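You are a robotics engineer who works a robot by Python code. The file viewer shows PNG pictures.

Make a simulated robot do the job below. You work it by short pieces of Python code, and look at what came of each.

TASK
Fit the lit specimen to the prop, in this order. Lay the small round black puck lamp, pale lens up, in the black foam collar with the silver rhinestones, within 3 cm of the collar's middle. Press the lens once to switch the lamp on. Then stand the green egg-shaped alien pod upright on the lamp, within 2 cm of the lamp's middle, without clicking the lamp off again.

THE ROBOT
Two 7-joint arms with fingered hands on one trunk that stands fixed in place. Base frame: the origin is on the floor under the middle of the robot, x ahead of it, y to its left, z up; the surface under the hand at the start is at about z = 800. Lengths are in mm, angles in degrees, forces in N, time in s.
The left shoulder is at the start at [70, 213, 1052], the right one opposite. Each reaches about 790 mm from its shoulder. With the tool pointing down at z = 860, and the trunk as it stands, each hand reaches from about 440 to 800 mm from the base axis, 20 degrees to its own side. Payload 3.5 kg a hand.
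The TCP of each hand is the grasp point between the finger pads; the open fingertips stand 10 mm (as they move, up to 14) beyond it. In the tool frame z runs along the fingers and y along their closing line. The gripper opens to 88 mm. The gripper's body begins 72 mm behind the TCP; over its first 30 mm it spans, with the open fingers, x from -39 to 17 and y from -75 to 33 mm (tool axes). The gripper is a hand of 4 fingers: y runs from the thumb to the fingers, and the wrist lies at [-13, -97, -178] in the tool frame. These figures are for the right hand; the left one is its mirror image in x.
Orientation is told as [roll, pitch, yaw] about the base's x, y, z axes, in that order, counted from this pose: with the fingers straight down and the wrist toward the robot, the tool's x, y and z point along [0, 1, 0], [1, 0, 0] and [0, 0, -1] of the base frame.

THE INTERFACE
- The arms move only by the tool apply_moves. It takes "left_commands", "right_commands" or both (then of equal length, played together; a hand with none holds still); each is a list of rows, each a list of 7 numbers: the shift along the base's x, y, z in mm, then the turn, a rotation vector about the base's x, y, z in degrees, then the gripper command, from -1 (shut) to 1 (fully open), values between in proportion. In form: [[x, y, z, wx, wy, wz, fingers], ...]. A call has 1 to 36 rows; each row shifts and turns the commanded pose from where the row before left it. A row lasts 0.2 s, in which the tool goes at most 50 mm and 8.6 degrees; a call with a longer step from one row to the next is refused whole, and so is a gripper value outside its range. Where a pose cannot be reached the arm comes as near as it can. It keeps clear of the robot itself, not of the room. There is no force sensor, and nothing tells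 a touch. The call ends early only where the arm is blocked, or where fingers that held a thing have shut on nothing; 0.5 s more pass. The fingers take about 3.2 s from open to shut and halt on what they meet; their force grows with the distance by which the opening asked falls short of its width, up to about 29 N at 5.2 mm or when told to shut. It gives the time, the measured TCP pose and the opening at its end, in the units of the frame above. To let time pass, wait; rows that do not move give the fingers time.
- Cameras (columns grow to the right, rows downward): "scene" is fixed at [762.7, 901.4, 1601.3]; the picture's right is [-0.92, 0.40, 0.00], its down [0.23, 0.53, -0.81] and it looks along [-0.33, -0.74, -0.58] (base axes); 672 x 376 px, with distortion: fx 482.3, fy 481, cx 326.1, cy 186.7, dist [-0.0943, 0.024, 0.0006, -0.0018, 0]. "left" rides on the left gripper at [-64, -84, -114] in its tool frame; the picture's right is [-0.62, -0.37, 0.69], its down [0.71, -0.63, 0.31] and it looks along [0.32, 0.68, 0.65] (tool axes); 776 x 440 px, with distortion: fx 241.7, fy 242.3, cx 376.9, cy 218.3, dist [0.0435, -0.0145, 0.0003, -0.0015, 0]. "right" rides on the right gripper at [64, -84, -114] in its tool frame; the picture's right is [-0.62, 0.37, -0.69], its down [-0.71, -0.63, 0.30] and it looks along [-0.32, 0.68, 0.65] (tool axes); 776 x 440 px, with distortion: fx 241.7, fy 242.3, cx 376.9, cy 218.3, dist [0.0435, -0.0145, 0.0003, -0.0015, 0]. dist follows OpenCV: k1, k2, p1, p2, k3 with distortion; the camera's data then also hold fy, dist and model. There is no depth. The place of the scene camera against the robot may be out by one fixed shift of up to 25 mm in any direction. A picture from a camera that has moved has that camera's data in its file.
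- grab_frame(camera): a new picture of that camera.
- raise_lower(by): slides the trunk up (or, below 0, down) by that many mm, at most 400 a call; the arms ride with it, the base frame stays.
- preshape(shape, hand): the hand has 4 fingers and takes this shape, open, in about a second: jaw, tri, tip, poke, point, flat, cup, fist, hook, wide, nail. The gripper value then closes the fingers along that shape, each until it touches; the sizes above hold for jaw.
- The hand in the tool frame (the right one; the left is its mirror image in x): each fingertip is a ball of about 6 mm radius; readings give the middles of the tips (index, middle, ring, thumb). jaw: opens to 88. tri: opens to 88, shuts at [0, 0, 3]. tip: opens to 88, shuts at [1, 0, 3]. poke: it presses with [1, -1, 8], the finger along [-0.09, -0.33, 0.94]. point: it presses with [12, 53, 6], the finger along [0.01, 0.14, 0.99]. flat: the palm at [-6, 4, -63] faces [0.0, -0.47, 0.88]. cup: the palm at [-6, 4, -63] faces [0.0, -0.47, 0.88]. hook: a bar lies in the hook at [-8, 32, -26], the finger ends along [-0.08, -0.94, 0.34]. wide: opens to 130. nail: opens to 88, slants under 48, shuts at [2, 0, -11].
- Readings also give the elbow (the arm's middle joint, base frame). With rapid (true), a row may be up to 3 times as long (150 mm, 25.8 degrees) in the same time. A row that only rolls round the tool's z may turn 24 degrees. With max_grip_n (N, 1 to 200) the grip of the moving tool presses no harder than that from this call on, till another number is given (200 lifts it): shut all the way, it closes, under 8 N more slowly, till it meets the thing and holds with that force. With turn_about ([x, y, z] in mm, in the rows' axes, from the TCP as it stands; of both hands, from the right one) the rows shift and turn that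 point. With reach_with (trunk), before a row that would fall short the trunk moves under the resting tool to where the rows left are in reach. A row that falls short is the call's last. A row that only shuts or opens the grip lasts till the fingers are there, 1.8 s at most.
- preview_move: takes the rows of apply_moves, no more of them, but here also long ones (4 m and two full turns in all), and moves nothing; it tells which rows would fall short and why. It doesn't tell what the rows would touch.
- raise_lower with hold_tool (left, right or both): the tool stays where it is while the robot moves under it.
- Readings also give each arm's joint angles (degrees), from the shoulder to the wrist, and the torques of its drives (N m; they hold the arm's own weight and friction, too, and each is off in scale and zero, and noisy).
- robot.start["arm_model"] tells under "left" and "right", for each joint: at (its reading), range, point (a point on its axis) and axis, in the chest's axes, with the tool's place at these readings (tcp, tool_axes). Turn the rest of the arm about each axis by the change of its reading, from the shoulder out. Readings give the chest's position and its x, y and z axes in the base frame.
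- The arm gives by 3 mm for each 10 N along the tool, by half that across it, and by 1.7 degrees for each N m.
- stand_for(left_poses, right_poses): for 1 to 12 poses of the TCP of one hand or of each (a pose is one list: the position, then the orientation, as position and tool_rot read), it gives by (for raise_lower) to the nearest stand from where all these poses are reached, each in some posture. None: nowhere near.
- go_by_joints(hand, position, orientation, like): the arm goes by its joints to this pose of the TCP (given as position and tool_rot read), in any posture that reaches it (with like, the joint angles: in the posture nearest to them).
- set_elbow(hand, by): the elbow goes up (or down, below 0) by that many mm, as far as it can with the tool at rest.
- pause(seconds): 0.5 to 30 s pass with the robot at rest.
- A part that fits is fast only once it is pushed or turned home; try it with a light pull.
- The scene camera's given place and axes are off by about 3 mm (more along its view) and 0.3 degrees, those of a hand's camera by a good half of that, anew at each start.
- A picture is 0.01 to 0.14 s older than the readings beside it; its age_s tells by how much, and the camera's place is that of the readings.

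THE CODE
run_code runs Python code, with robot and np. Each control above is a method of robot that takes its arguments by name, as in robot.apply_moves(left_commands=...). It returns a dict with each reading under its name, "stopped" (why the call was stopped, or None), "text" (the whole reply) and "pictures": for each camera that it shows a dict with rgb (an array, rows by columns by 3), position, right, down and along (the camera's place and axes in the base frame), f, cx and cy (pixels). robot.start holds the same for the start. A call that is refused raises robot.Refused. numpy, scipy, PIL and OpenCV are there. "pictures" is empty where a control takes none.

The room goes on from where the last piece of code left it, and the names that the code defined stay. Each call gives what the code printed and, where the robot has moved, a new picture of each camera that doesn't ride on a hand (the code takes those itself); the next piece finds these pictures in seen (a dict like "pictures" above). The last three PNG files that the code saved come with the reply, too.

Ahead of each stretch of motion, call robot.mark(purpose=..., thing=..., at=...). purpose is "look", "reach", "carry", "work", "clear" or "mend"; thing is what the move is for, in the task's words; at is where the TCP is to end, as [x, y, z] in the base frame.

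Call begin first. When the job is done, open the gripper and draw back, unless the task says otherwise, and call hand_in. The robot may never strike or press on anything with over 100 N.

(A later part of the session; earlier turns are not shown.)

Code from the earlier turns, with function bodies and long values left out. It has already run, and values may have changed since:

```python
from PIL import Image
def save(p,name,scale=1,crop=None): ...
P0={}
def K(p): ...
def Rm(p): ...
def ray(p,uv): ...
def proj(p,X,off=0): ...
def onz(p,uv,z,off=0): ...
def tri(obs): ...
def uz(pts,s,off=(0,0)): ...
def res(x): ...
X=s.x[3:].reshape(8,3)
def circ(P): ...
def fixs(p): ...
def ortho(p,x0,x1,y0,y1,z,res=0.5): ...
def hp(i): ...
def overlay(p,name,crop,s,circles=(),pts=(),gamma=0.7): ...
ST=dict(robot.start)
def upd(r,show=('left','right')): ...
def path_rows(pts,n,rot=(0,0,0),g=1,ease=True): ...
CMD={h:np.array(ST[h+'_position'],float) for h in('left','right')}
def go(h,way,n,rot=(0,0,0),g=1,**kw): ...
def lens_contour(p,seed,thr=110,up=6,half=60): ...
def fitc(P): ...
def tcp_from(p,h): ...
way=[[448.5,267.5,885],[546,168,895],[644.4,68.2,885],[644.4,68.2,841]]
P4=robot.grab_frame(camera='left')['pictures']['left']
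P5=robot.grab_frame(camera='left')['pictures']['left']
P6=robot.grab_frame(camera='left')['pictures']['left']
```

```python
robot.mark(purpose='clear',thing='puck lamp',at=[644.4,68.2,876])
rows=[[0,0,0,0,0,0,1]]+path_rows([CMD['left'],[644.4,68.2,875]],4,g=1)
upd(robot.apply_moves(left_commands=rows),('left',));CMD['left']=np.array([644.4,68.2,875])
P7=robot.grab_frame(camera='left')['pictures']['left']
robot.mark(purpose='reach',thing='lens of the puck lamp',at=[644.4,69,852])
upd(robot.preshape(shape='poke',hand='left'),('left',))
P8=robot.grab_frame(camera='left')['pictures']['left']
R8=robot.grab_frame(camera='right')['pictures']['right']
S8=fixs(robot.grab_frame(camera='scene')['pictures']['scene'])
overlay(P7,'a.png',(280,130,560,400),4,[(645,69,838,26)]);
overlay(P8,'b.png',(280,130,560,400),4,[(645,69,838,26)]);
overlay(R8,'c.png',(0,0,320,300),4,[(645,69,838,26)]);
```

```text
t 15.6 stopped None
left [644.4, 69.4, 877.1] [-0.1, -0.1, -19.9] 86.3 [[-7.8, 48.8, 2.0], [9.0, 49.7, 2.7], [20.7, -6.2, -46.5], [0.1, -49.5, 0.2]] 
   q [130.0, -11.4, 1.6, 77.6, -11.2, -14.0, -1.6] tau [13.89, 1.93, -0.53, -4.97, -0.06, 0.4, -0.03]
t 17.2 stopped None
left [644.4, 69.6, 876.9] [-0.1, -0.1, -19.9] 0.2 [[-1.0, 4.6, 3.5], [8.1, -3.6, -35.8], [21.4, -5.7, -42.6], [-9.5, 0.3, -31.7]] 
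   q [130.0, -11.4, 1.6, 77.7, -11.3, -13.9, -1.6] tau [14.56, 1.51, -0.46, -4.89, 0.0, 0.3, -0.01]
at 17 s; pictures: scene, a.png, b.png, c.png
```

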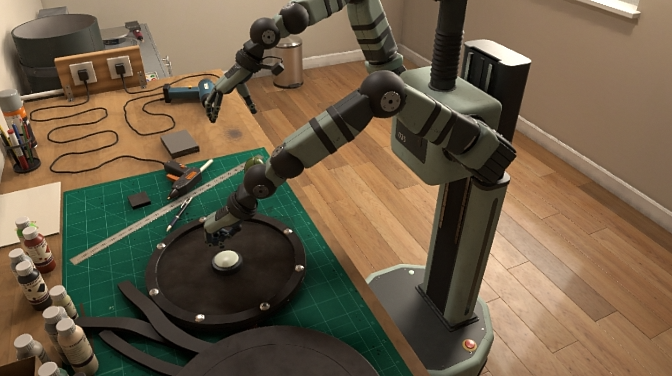

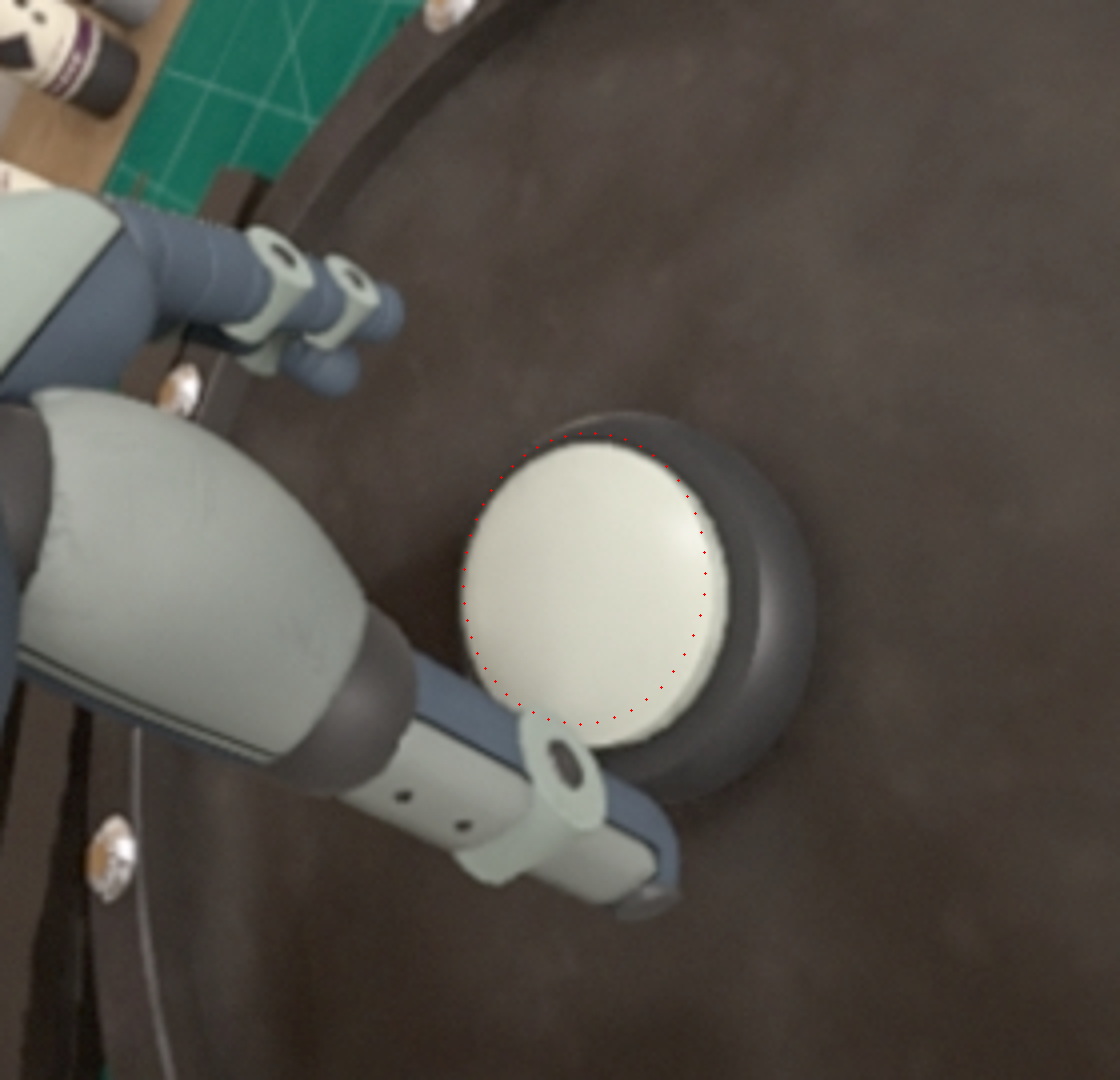

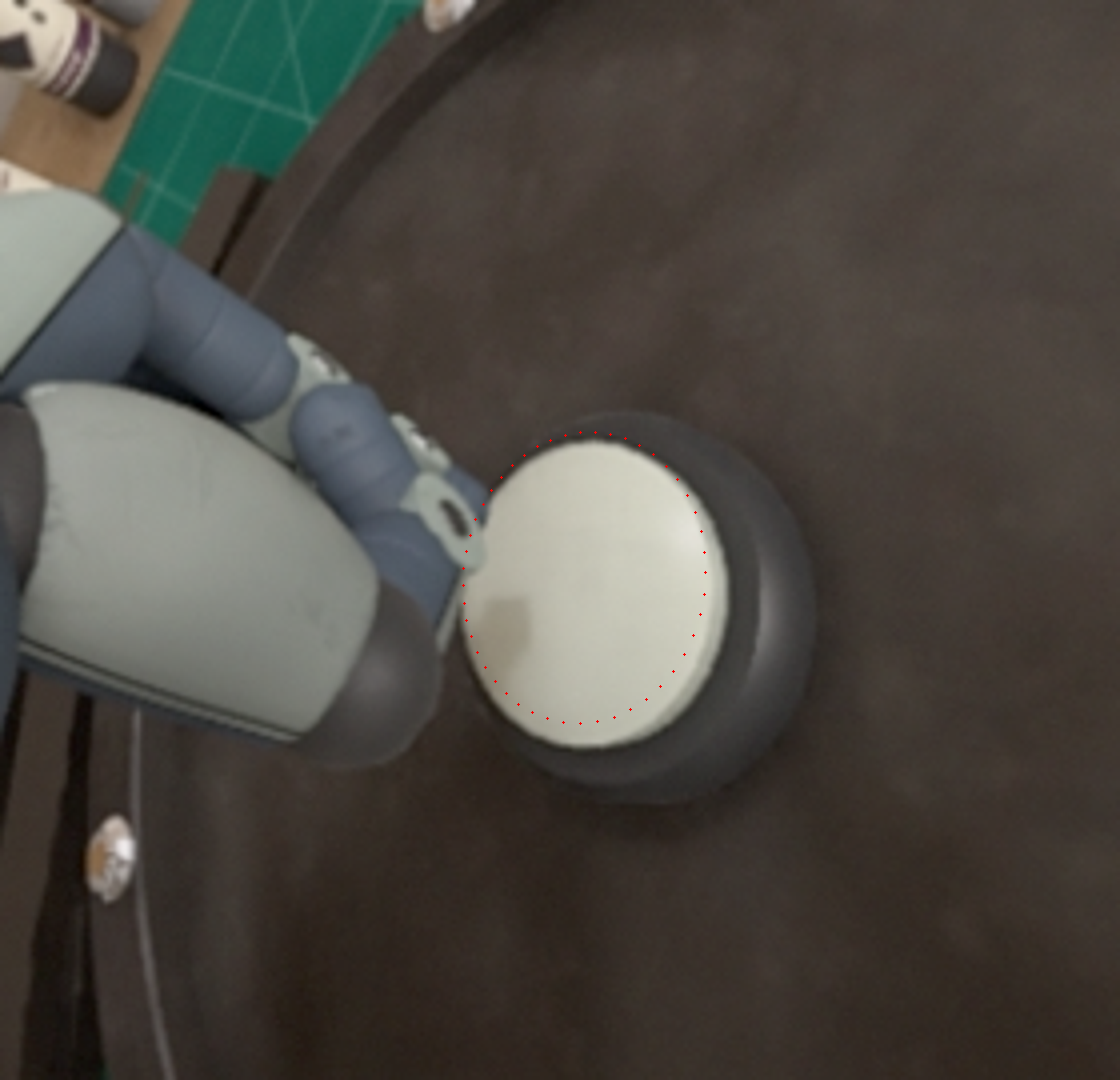

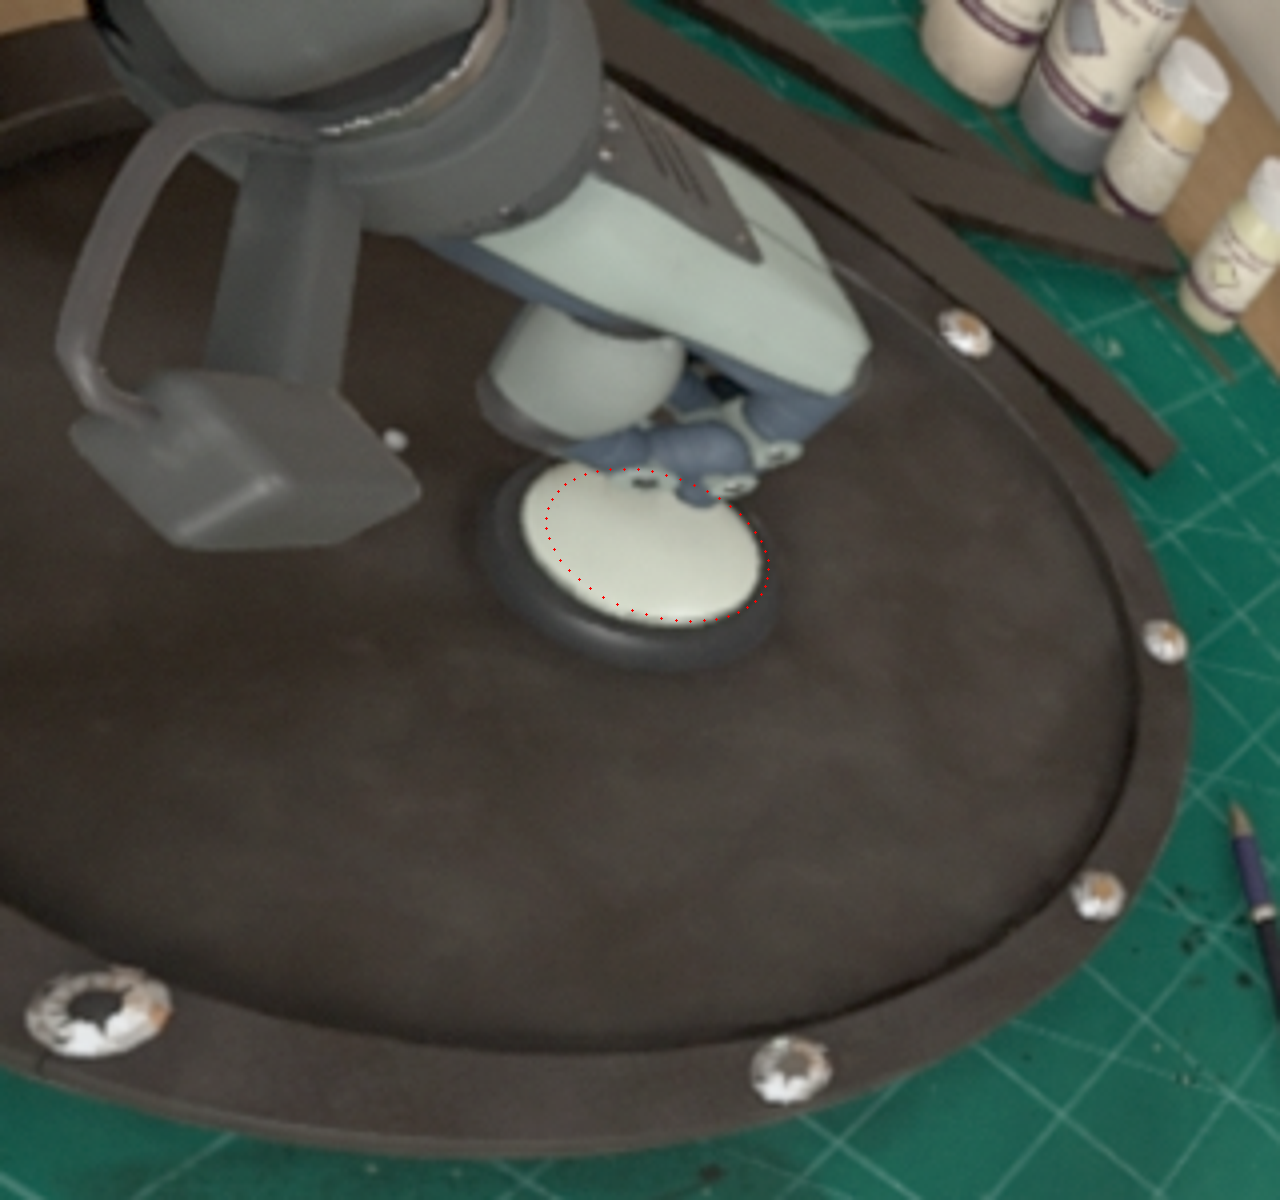

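```python
c8=lens_contour(P8,(430,278),140,half=80);cr=lens_contour(R8,(160,138),135);cs=lens_contour(S8,(226,258),125)
for z in (836,838,840,842):
    print(z,[fitc(onz(p,c,z)) for p,c in((P8,c8),(R8,cr),(S8,cs))])
robot.mark(purpose='work',thing='lens of the puck lamp',at=[638.7,71.5,845])
rows=path_rows([CMD['left'],[638.7,70.3,864],[638.7,70.3,853]],3,g=1)+[[0,0,-3,0,0,0,1],[0,0,-2.5,0,0,0,1],[0,0,-2,0,0,0,1],[0,0,-2,0,0,0,1]]
upd(robot.apply_moves(left_commands=rows),('left',));CMD['left']=np.array([638.7,70.3,843.5])
P9=robot.grab_frame(camera='left')['pictures']['left']
R9=robot.grab_frame(camera='right')['pictures']['right']
print(tcp_from(P9,'left'))
overlay(P9,'b.png',(280,130,560,400),4,[],gamma=1);
overlay(R9,'c.png',(0,0,320,300),3,[],gamma=1);
```

```text
836 [(array([643. ,  70.5,  26.3]), np.float64(0.47)), (array([642.8,  71.7,  26.5]), np.float64(0.38)), (array([642.9,  67.4,  26.9]), np.float64(0.24))]
838 [(array([641.7,  70. ,  26. ]), np.float64(0.46)), (array([641.8,  70.9,  26.4]), np.float64(0.37)), (array([643.2,  69.5,  26.8]), np.float64(0.24))]
840 [(array([640.4,  69.6,  25.7]), np.float64(0.45)), (array([640.8,  70.1,  26.2]), np.float64(0.37)), (array([643.5,  71.6,  26.7]), np.float64(0.24))]
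842 [(array([639.1,  69.2,  25.3]), np.float64(0.44)), (array([639.8,  69.3,  26.1]), np.float64(0.37)), (array([643.8,  73.8,  26.7]), np.float64(0.24))]
t 18.9 stopped None
left [638.3, 71.1, 847.2] [-0.1, -0.3, -19.9] 0.2 [[-2.4, 1.0, 3.1], [8.5, -3.3, -39.4], [21.5, -6.1, -45.4], [-4.6, -1.2, -35.4]] 
   q [127.4, -11.6, 1.3, 79.7, -10.9, -9.3, -2.4] tau [12.37, 1.47, -0.36, -3.06, -0.02, -0.14, -0.07]
[638.3  72.6 846.3]
at 19 s; pictures: scene, b.png, c.png
```

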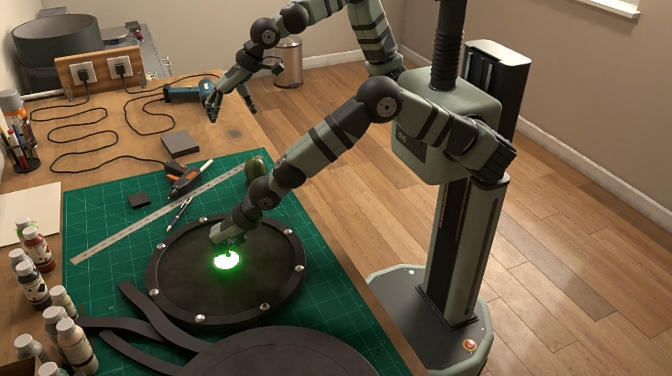

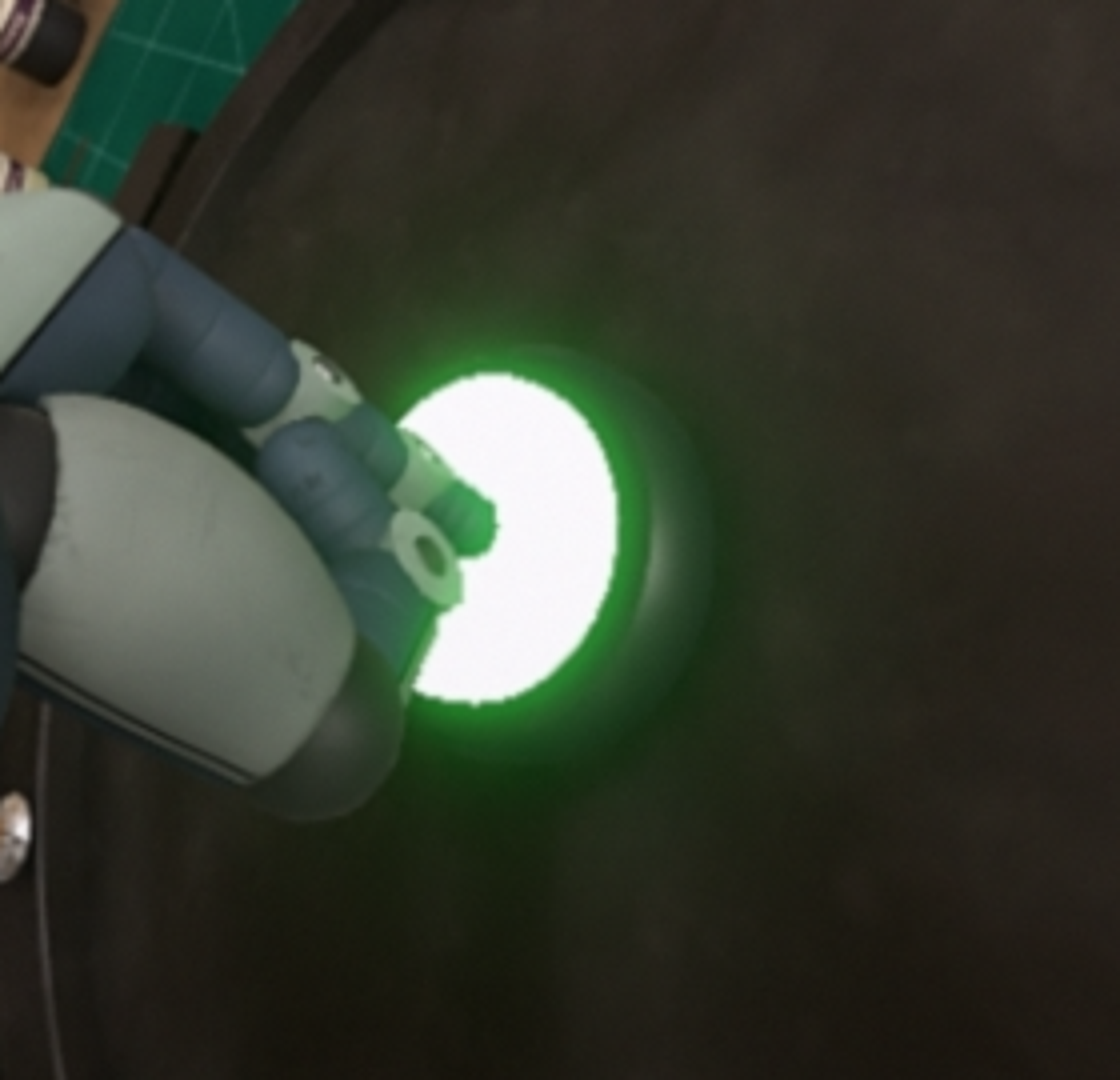

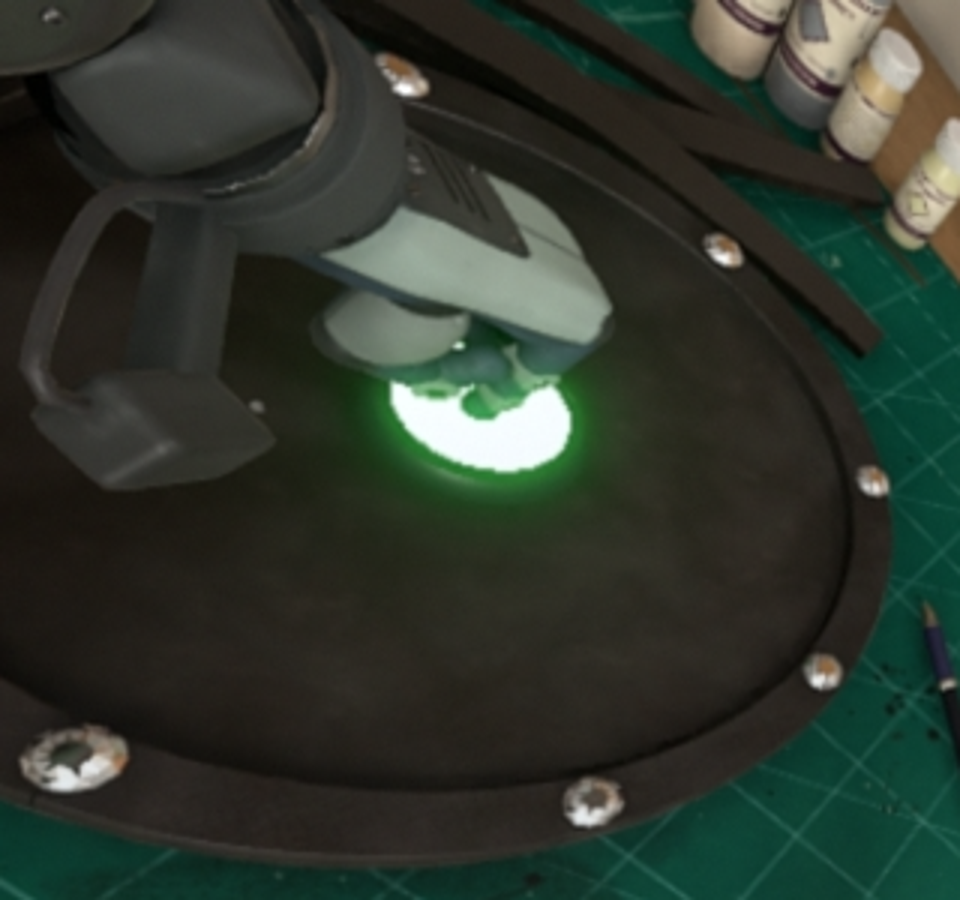

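```python
way=[[638.7,70.3,925],[540,290,935]]
way=[[638.7,70.3,890],[620,110,930],[540,290,935]]
print(robot.preview_move(left_commands=path_rows([CMD['left'],*way],10,(0,0,-20),1))['text'])
robot.mark(purpose='clear',thing='puck lamp',at=[540,290,935])
go('left',way,10,(0,0,-20),1)
P10=robot.grab_frame(camera='left')['pictures']['left']
R10=robot.grab_frame(camera='right')['pictures']['right']
S10=fixs(robot.grab_frame(camera='scene')['pictures']['scene'])
overlay(P10,'b.png',(0,0,776,440),2,[(642.5,70,838,26)],gamma=1);
a=overlay(R9,None,(115,100,205,175),8,[],gamma=1);b=overlay(R10,None,(115,100,205,175),8,[],gamma=1)
Image.fromarray(np.hstack([a,b])).save('c.png')
```

```text
every row is in reach
left fingertips at the last pose, as now bent (base frame): [[539.0, 290.0, 933.0], [543.0, 299.0, 975.0], [549.0, 311.0, 982.0], [535.0, 289.0, 971.0]]
t 21.9 stopped None
left [540.1, 289.2, 936.7] [0.0, 0.2, -40.0] 0.2 [[-2.1, 0.5, 2.4], [8.5, -3.3, -39.4], [21.5, -6.1, -45.4], [-4.6, -1.2, -35.4]] 
   q [147.7, 15.2, -21.4, 95.1, -37.2, -27.0, -42.2] tau [11.31, -5.24, 0.86, -4.27, -0.53, 0.31, 0.04]
at 22 s; pictures: scene, b.png, c.png
```

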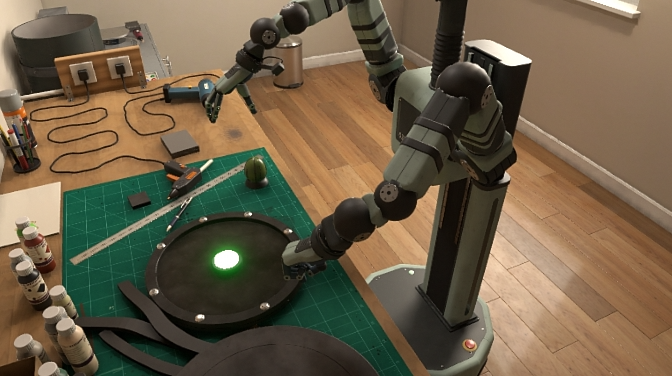

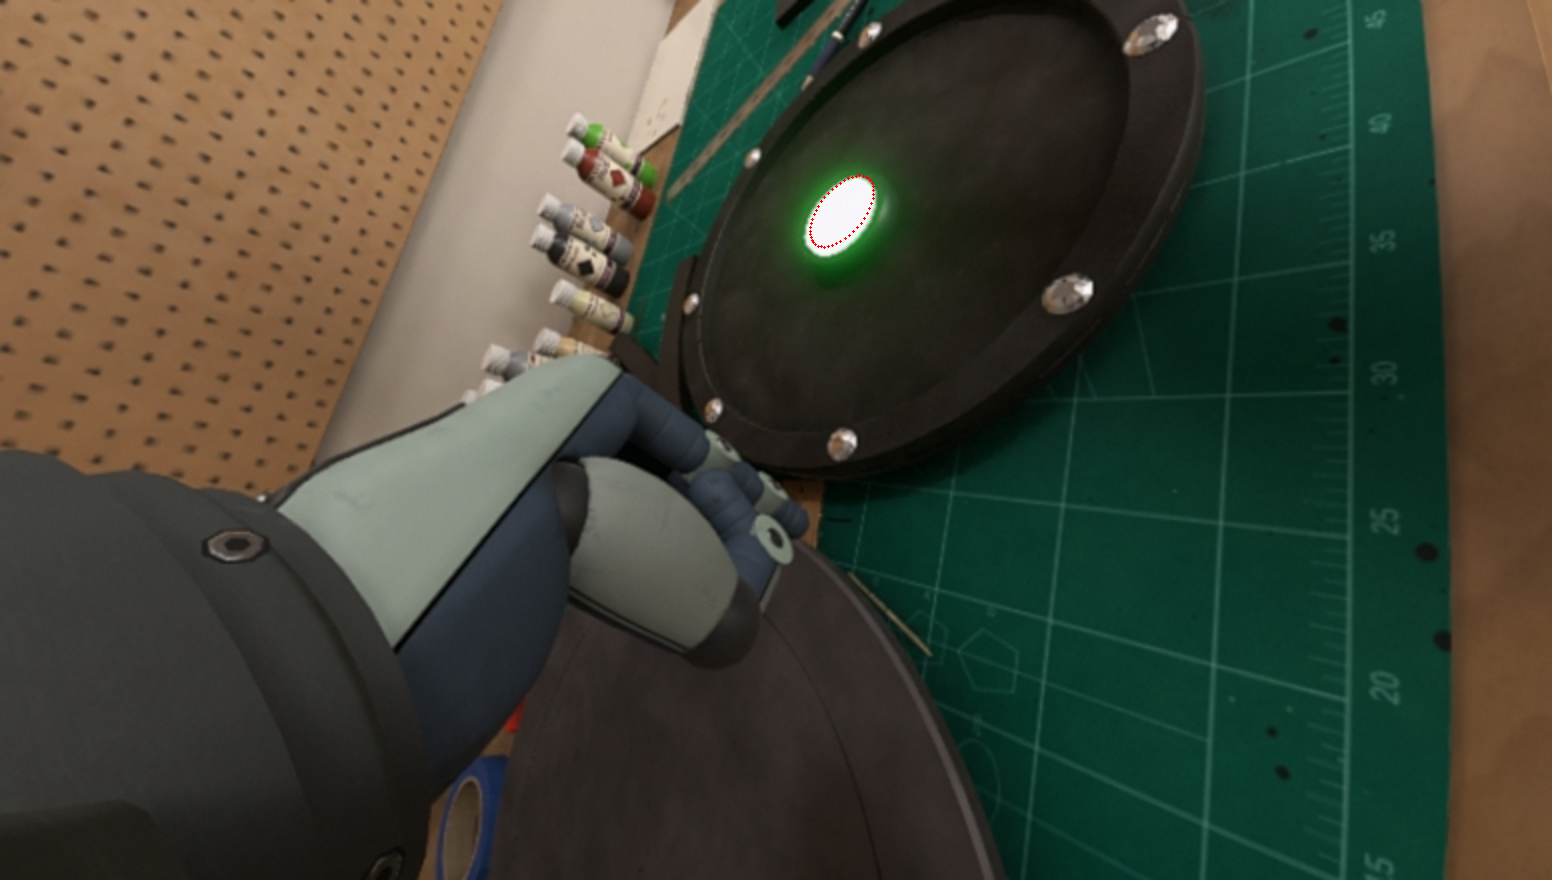

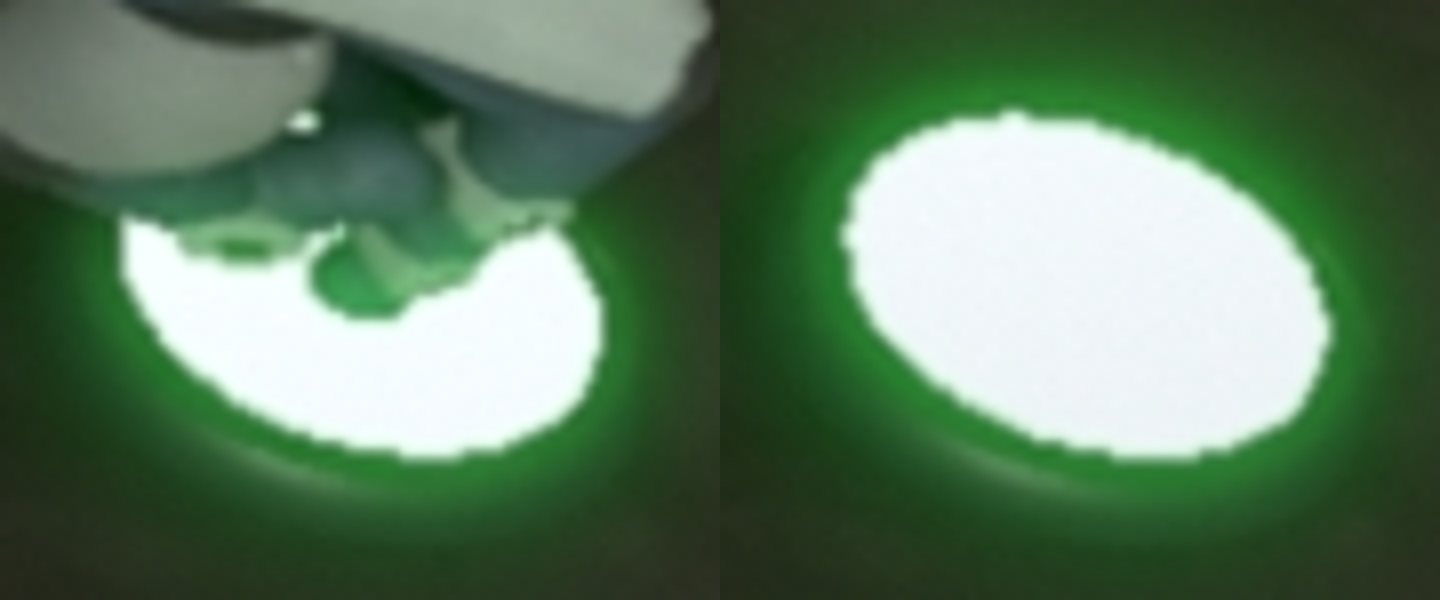

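```python
robot.mark(purpose='reach',thing='green alien pod',at=[481,-230,849])
go('right',[[481,-230,1000],[481,-230,922]],7)
Q1=robot.grab_frame(camera='right')['pictures']['right']
print(tcp_from(Q1,'right'))
overlay(Q1,'a.png',(220,150,480,400),4,[(480.5,-234,803,32),(480.5,-234,848,31)],[(480.5,-234,892)]);
a=ortho(Q1,390,560,-340,-40,803,0.25);b=ortho(P0['right'],390,560,-340,-40,803,0.25)
Image.fromarray(np.vstack([a,b])).save('b.png')
```

```text
t 24.3 stopped None
right [482.0, -231.0, 921.9] [0.1, 0.1, 0.0] 87.9 [[4.2, 49.5, 2.2], [-8.4, 49.1, 3.4], [-22.9, 49.7, 0.1], [-0.2, -50.1, 0.7]] 
   q [160.9, 23.8, 12.6, 126.2, 23.7, 2.2, -12.0] tau [12.4, -2.87, 3.65, -4.49, -0.24, 0.31, -0.01]
[ 481.  -229.9  922.8]
at 24 s; pictures: scene, a.png, b.png
```

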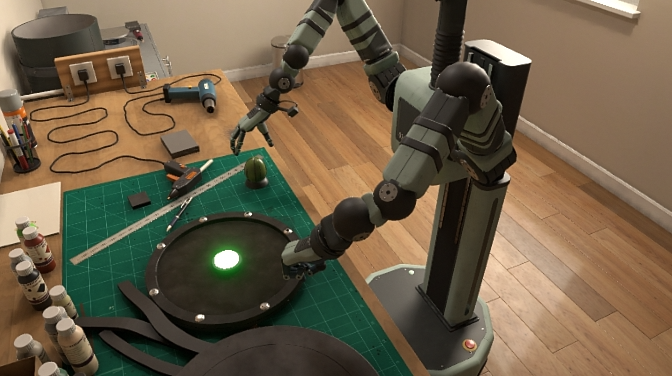

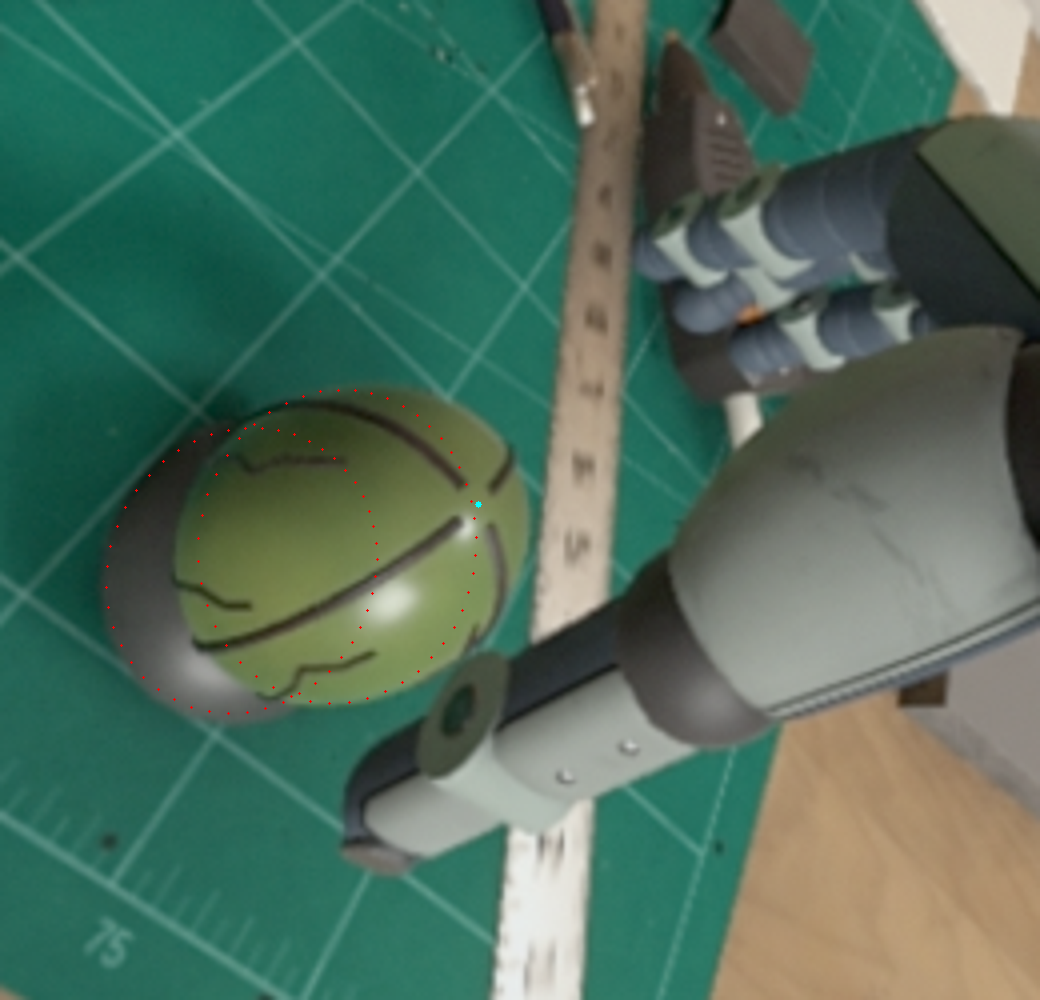

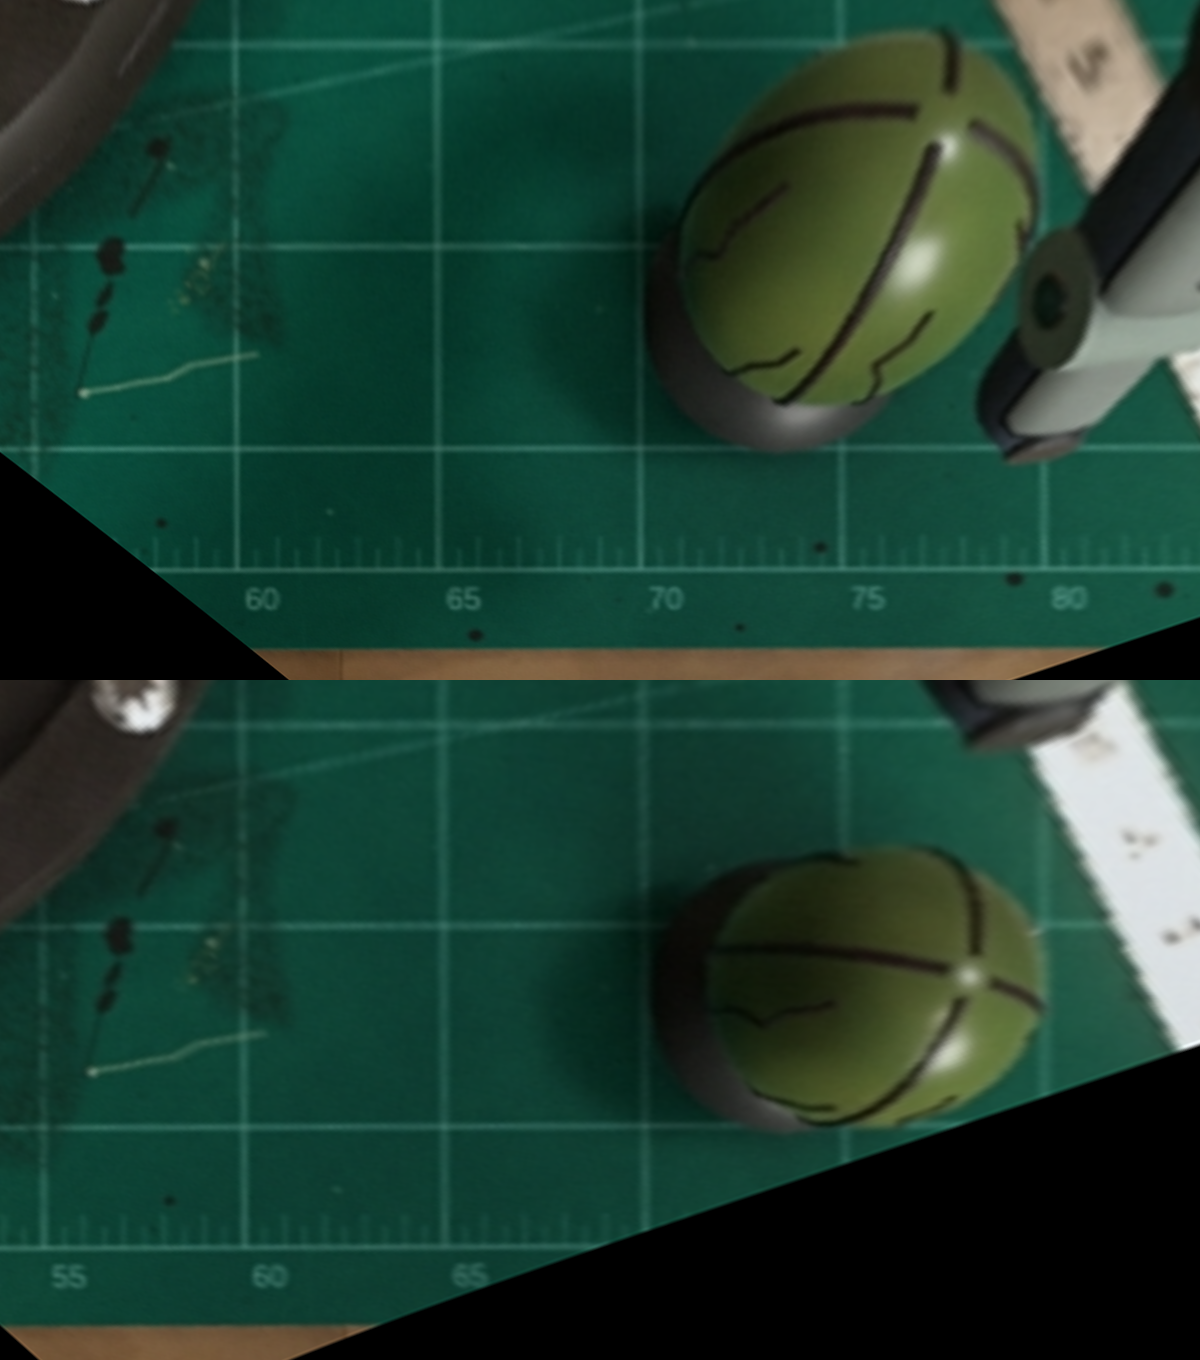

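```python
robot.mark(purpose='reach',thing='green alien pod',at=[480.5,-230,848])
go('right',[[480.3,-230,848]],5)
Q2=robot.grab_frame(camera='right')['pictures']['right'];print(tcp_from(Q2,'right'))
if ST['stopped'] is None and np.linalg.norm(np.array(ST['right_position'])-CMD['right'])<4:
    upd(robot.apply_moves(right_commands=[[0,0,0,0,0,0,-1]],max_grip_n=10),('right',))
Q3=robot.grab_frame(camera='right')['pictures']['right'];print(tcp_from(Q3,'right'))
S3=fixs(robot.grab_frame(camera='scene')['pictures']['scene'])
overlay(Q2,'a.png',(240,130,520,400),4,[(480.5,-234,803,32),(480.5,-234,848,31)],[(480.5,-234,892)]);
overlay(Q3,'b.png',(240,130,520,400),4,[(480.5,-234,803,32),(480.5,-234,848,31)],[(480.5,-234,892)]);
overlay(S3,'c.png',(215,110,315,200),9);
```

```text
t 25.6 stopped None
right [480.0, -230.0, 847.6] [0.1, 0.1, 0.0] 87.9 [[4.2, 49.5, 2.2], [-8.4, 49.1, 3.4], [-22.9, 49.7, 0.1], [-0.2, -50.1, 0.7]] 
   q [148.3, 24.0, 11.4, 127.4, 20.0, 15.9, -12.8] tau [13.11, -3.17, 3.8, -4.03, -0.43, 0.38, -0.04]
[ 479.9 -229.9  849.4]
t 27.6 stopped None
right [480.3, -230.1, 847.7] [0.1, 0.1, 0.0] 55.6 [[5.0, 33.1, 3.1], [-8.5, 34.1, 3.2], [-22.3, 30.3, 0.0], [-0.1, -33.9, 3.0]] 
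   q [148.3, 24.0, 11.5, 127.3, 20.1, 15.8, -12.8] tau [13.57, -3.25, 3.8, -3.94, -0.38, 0.5, 0.01]
[ 480.2 -229.9  849.5]
at 28 s; pictures: scene, a.png, b.png, c.png
```

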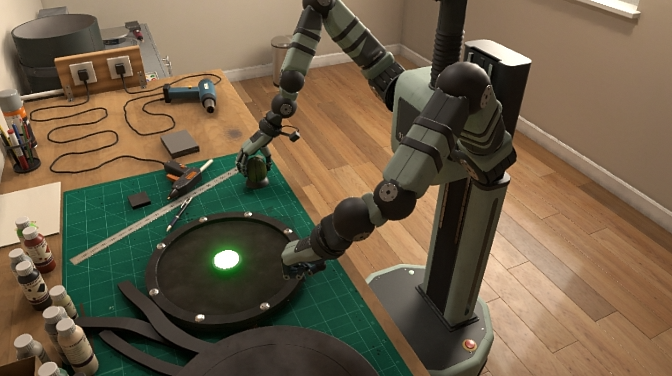

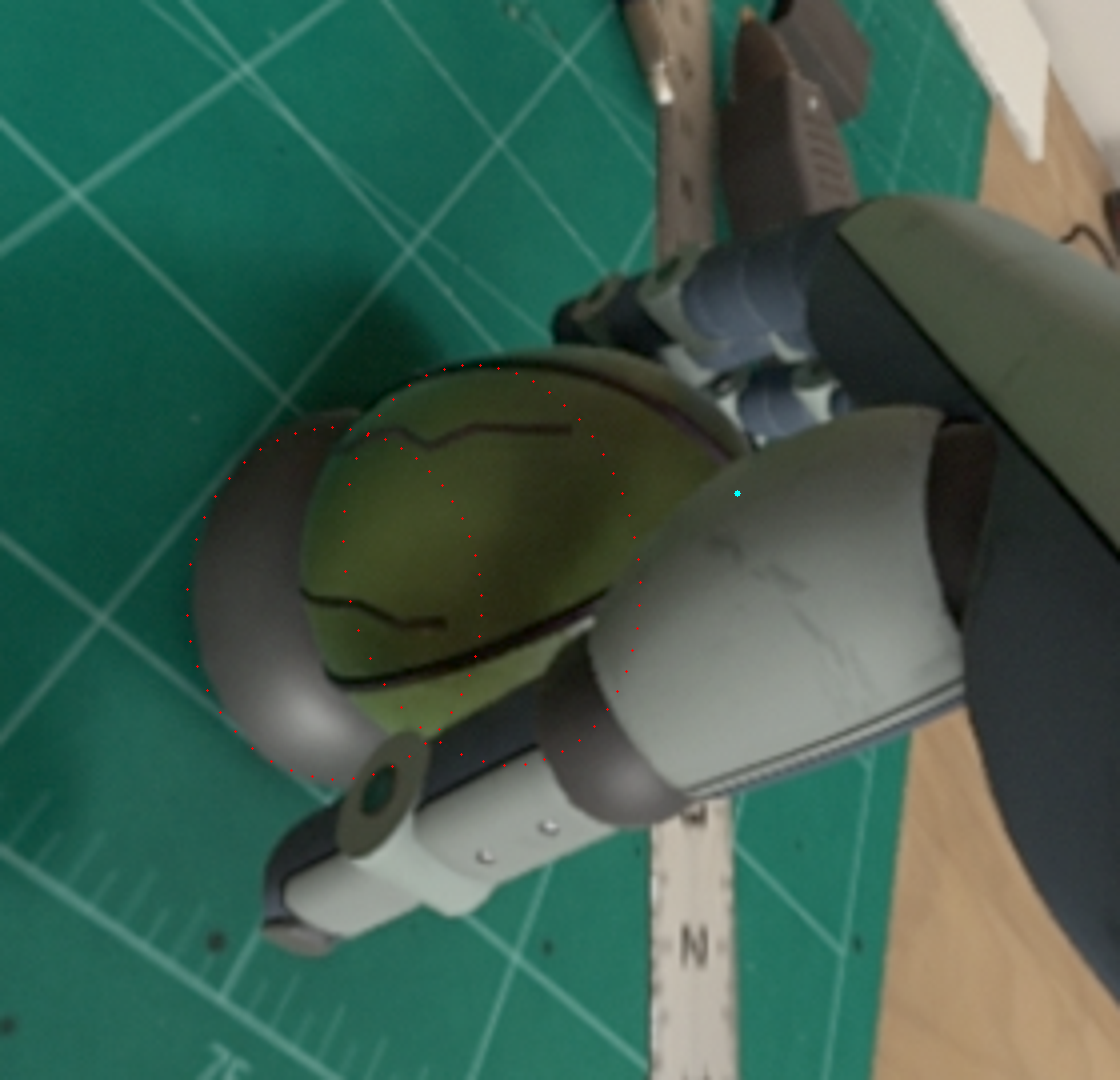

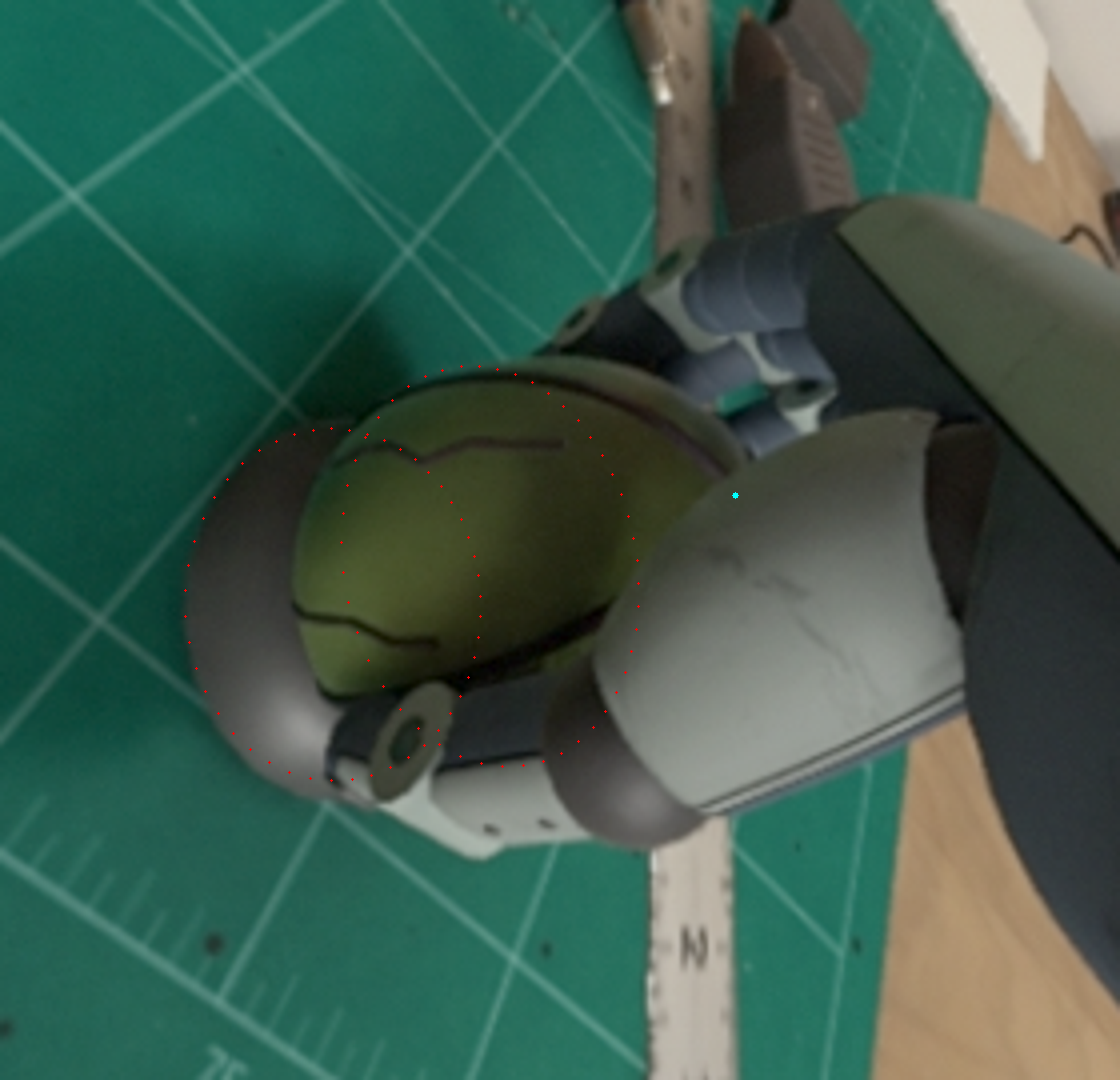

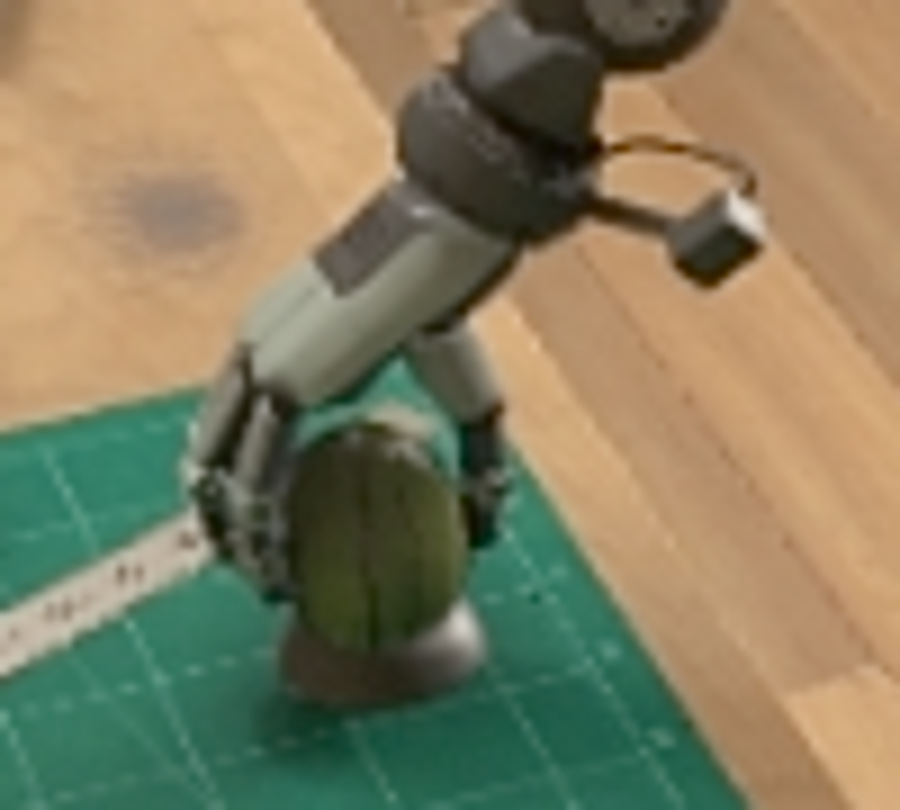

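```python
way=[[480.3,-230,925],[560,-78,940],[641,74.8,935],[641,74.8,900]]
print(robot.preview_move(right_commands=path_rows([CMD['right'],*way],16,(0,0,25),-1))['text'])
robot.mark(purpose='carry',thing='green alien pod',at=[641,74.8,885])
go('right',way,16,(0,0,25),-1)
Q4=robot.grab_frame(camera='right')['pictures']['right'];print(tcp_from(Q4,'right'))
L4=robot.grab_frame(camera='left')['pictures']['left']
S4=fixs(robot.grab_frame(camera='scene')['pictures']['scene'])
overlay(Q4,'a.png',(240,130,520,400),4,[(642,70.3,838,26)]);
overlay(L4,'b.png',(340,20,480,160),7,[(642,70.3,838,26),(642,70.3,855,32)],[(642,70.3,944)]);
overlay(S4,'c.png',(175,185,275,285),9,[(642,70.3,838,26),(642,70.3,855,32)],[(642,70.3,944)]);
```

```text
every row is in reach
right fingertips at the last pose, as now bent (base frame): [[667.0, 93.0, 898.0], [674.0, 81.0, 898.0], [676.0, 67.0, 901.0], [609.0, 61.0, 898.0]]
t 31.8 stopped None
right [639.0, 73.9, 901.6] [0.0, 0.0, 24.9] 55.7 [[5.2, 32.2, 4.2], [-8.5, 34.1, 3.2], [-22.3, 30.3, 0.0], [-0.1, -33.9, 3.0]] 
   q [123.5, -15.5, 29.7, 60.1, 17.3, -23.9, -14.2] tau [21.12, 4.9, 1.81, -6.54, -0.45, 0.45, -0.04]
[638.5  72.8 901.1]
at 32 s; pictures: scene, a.png, b.png, c.png
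```

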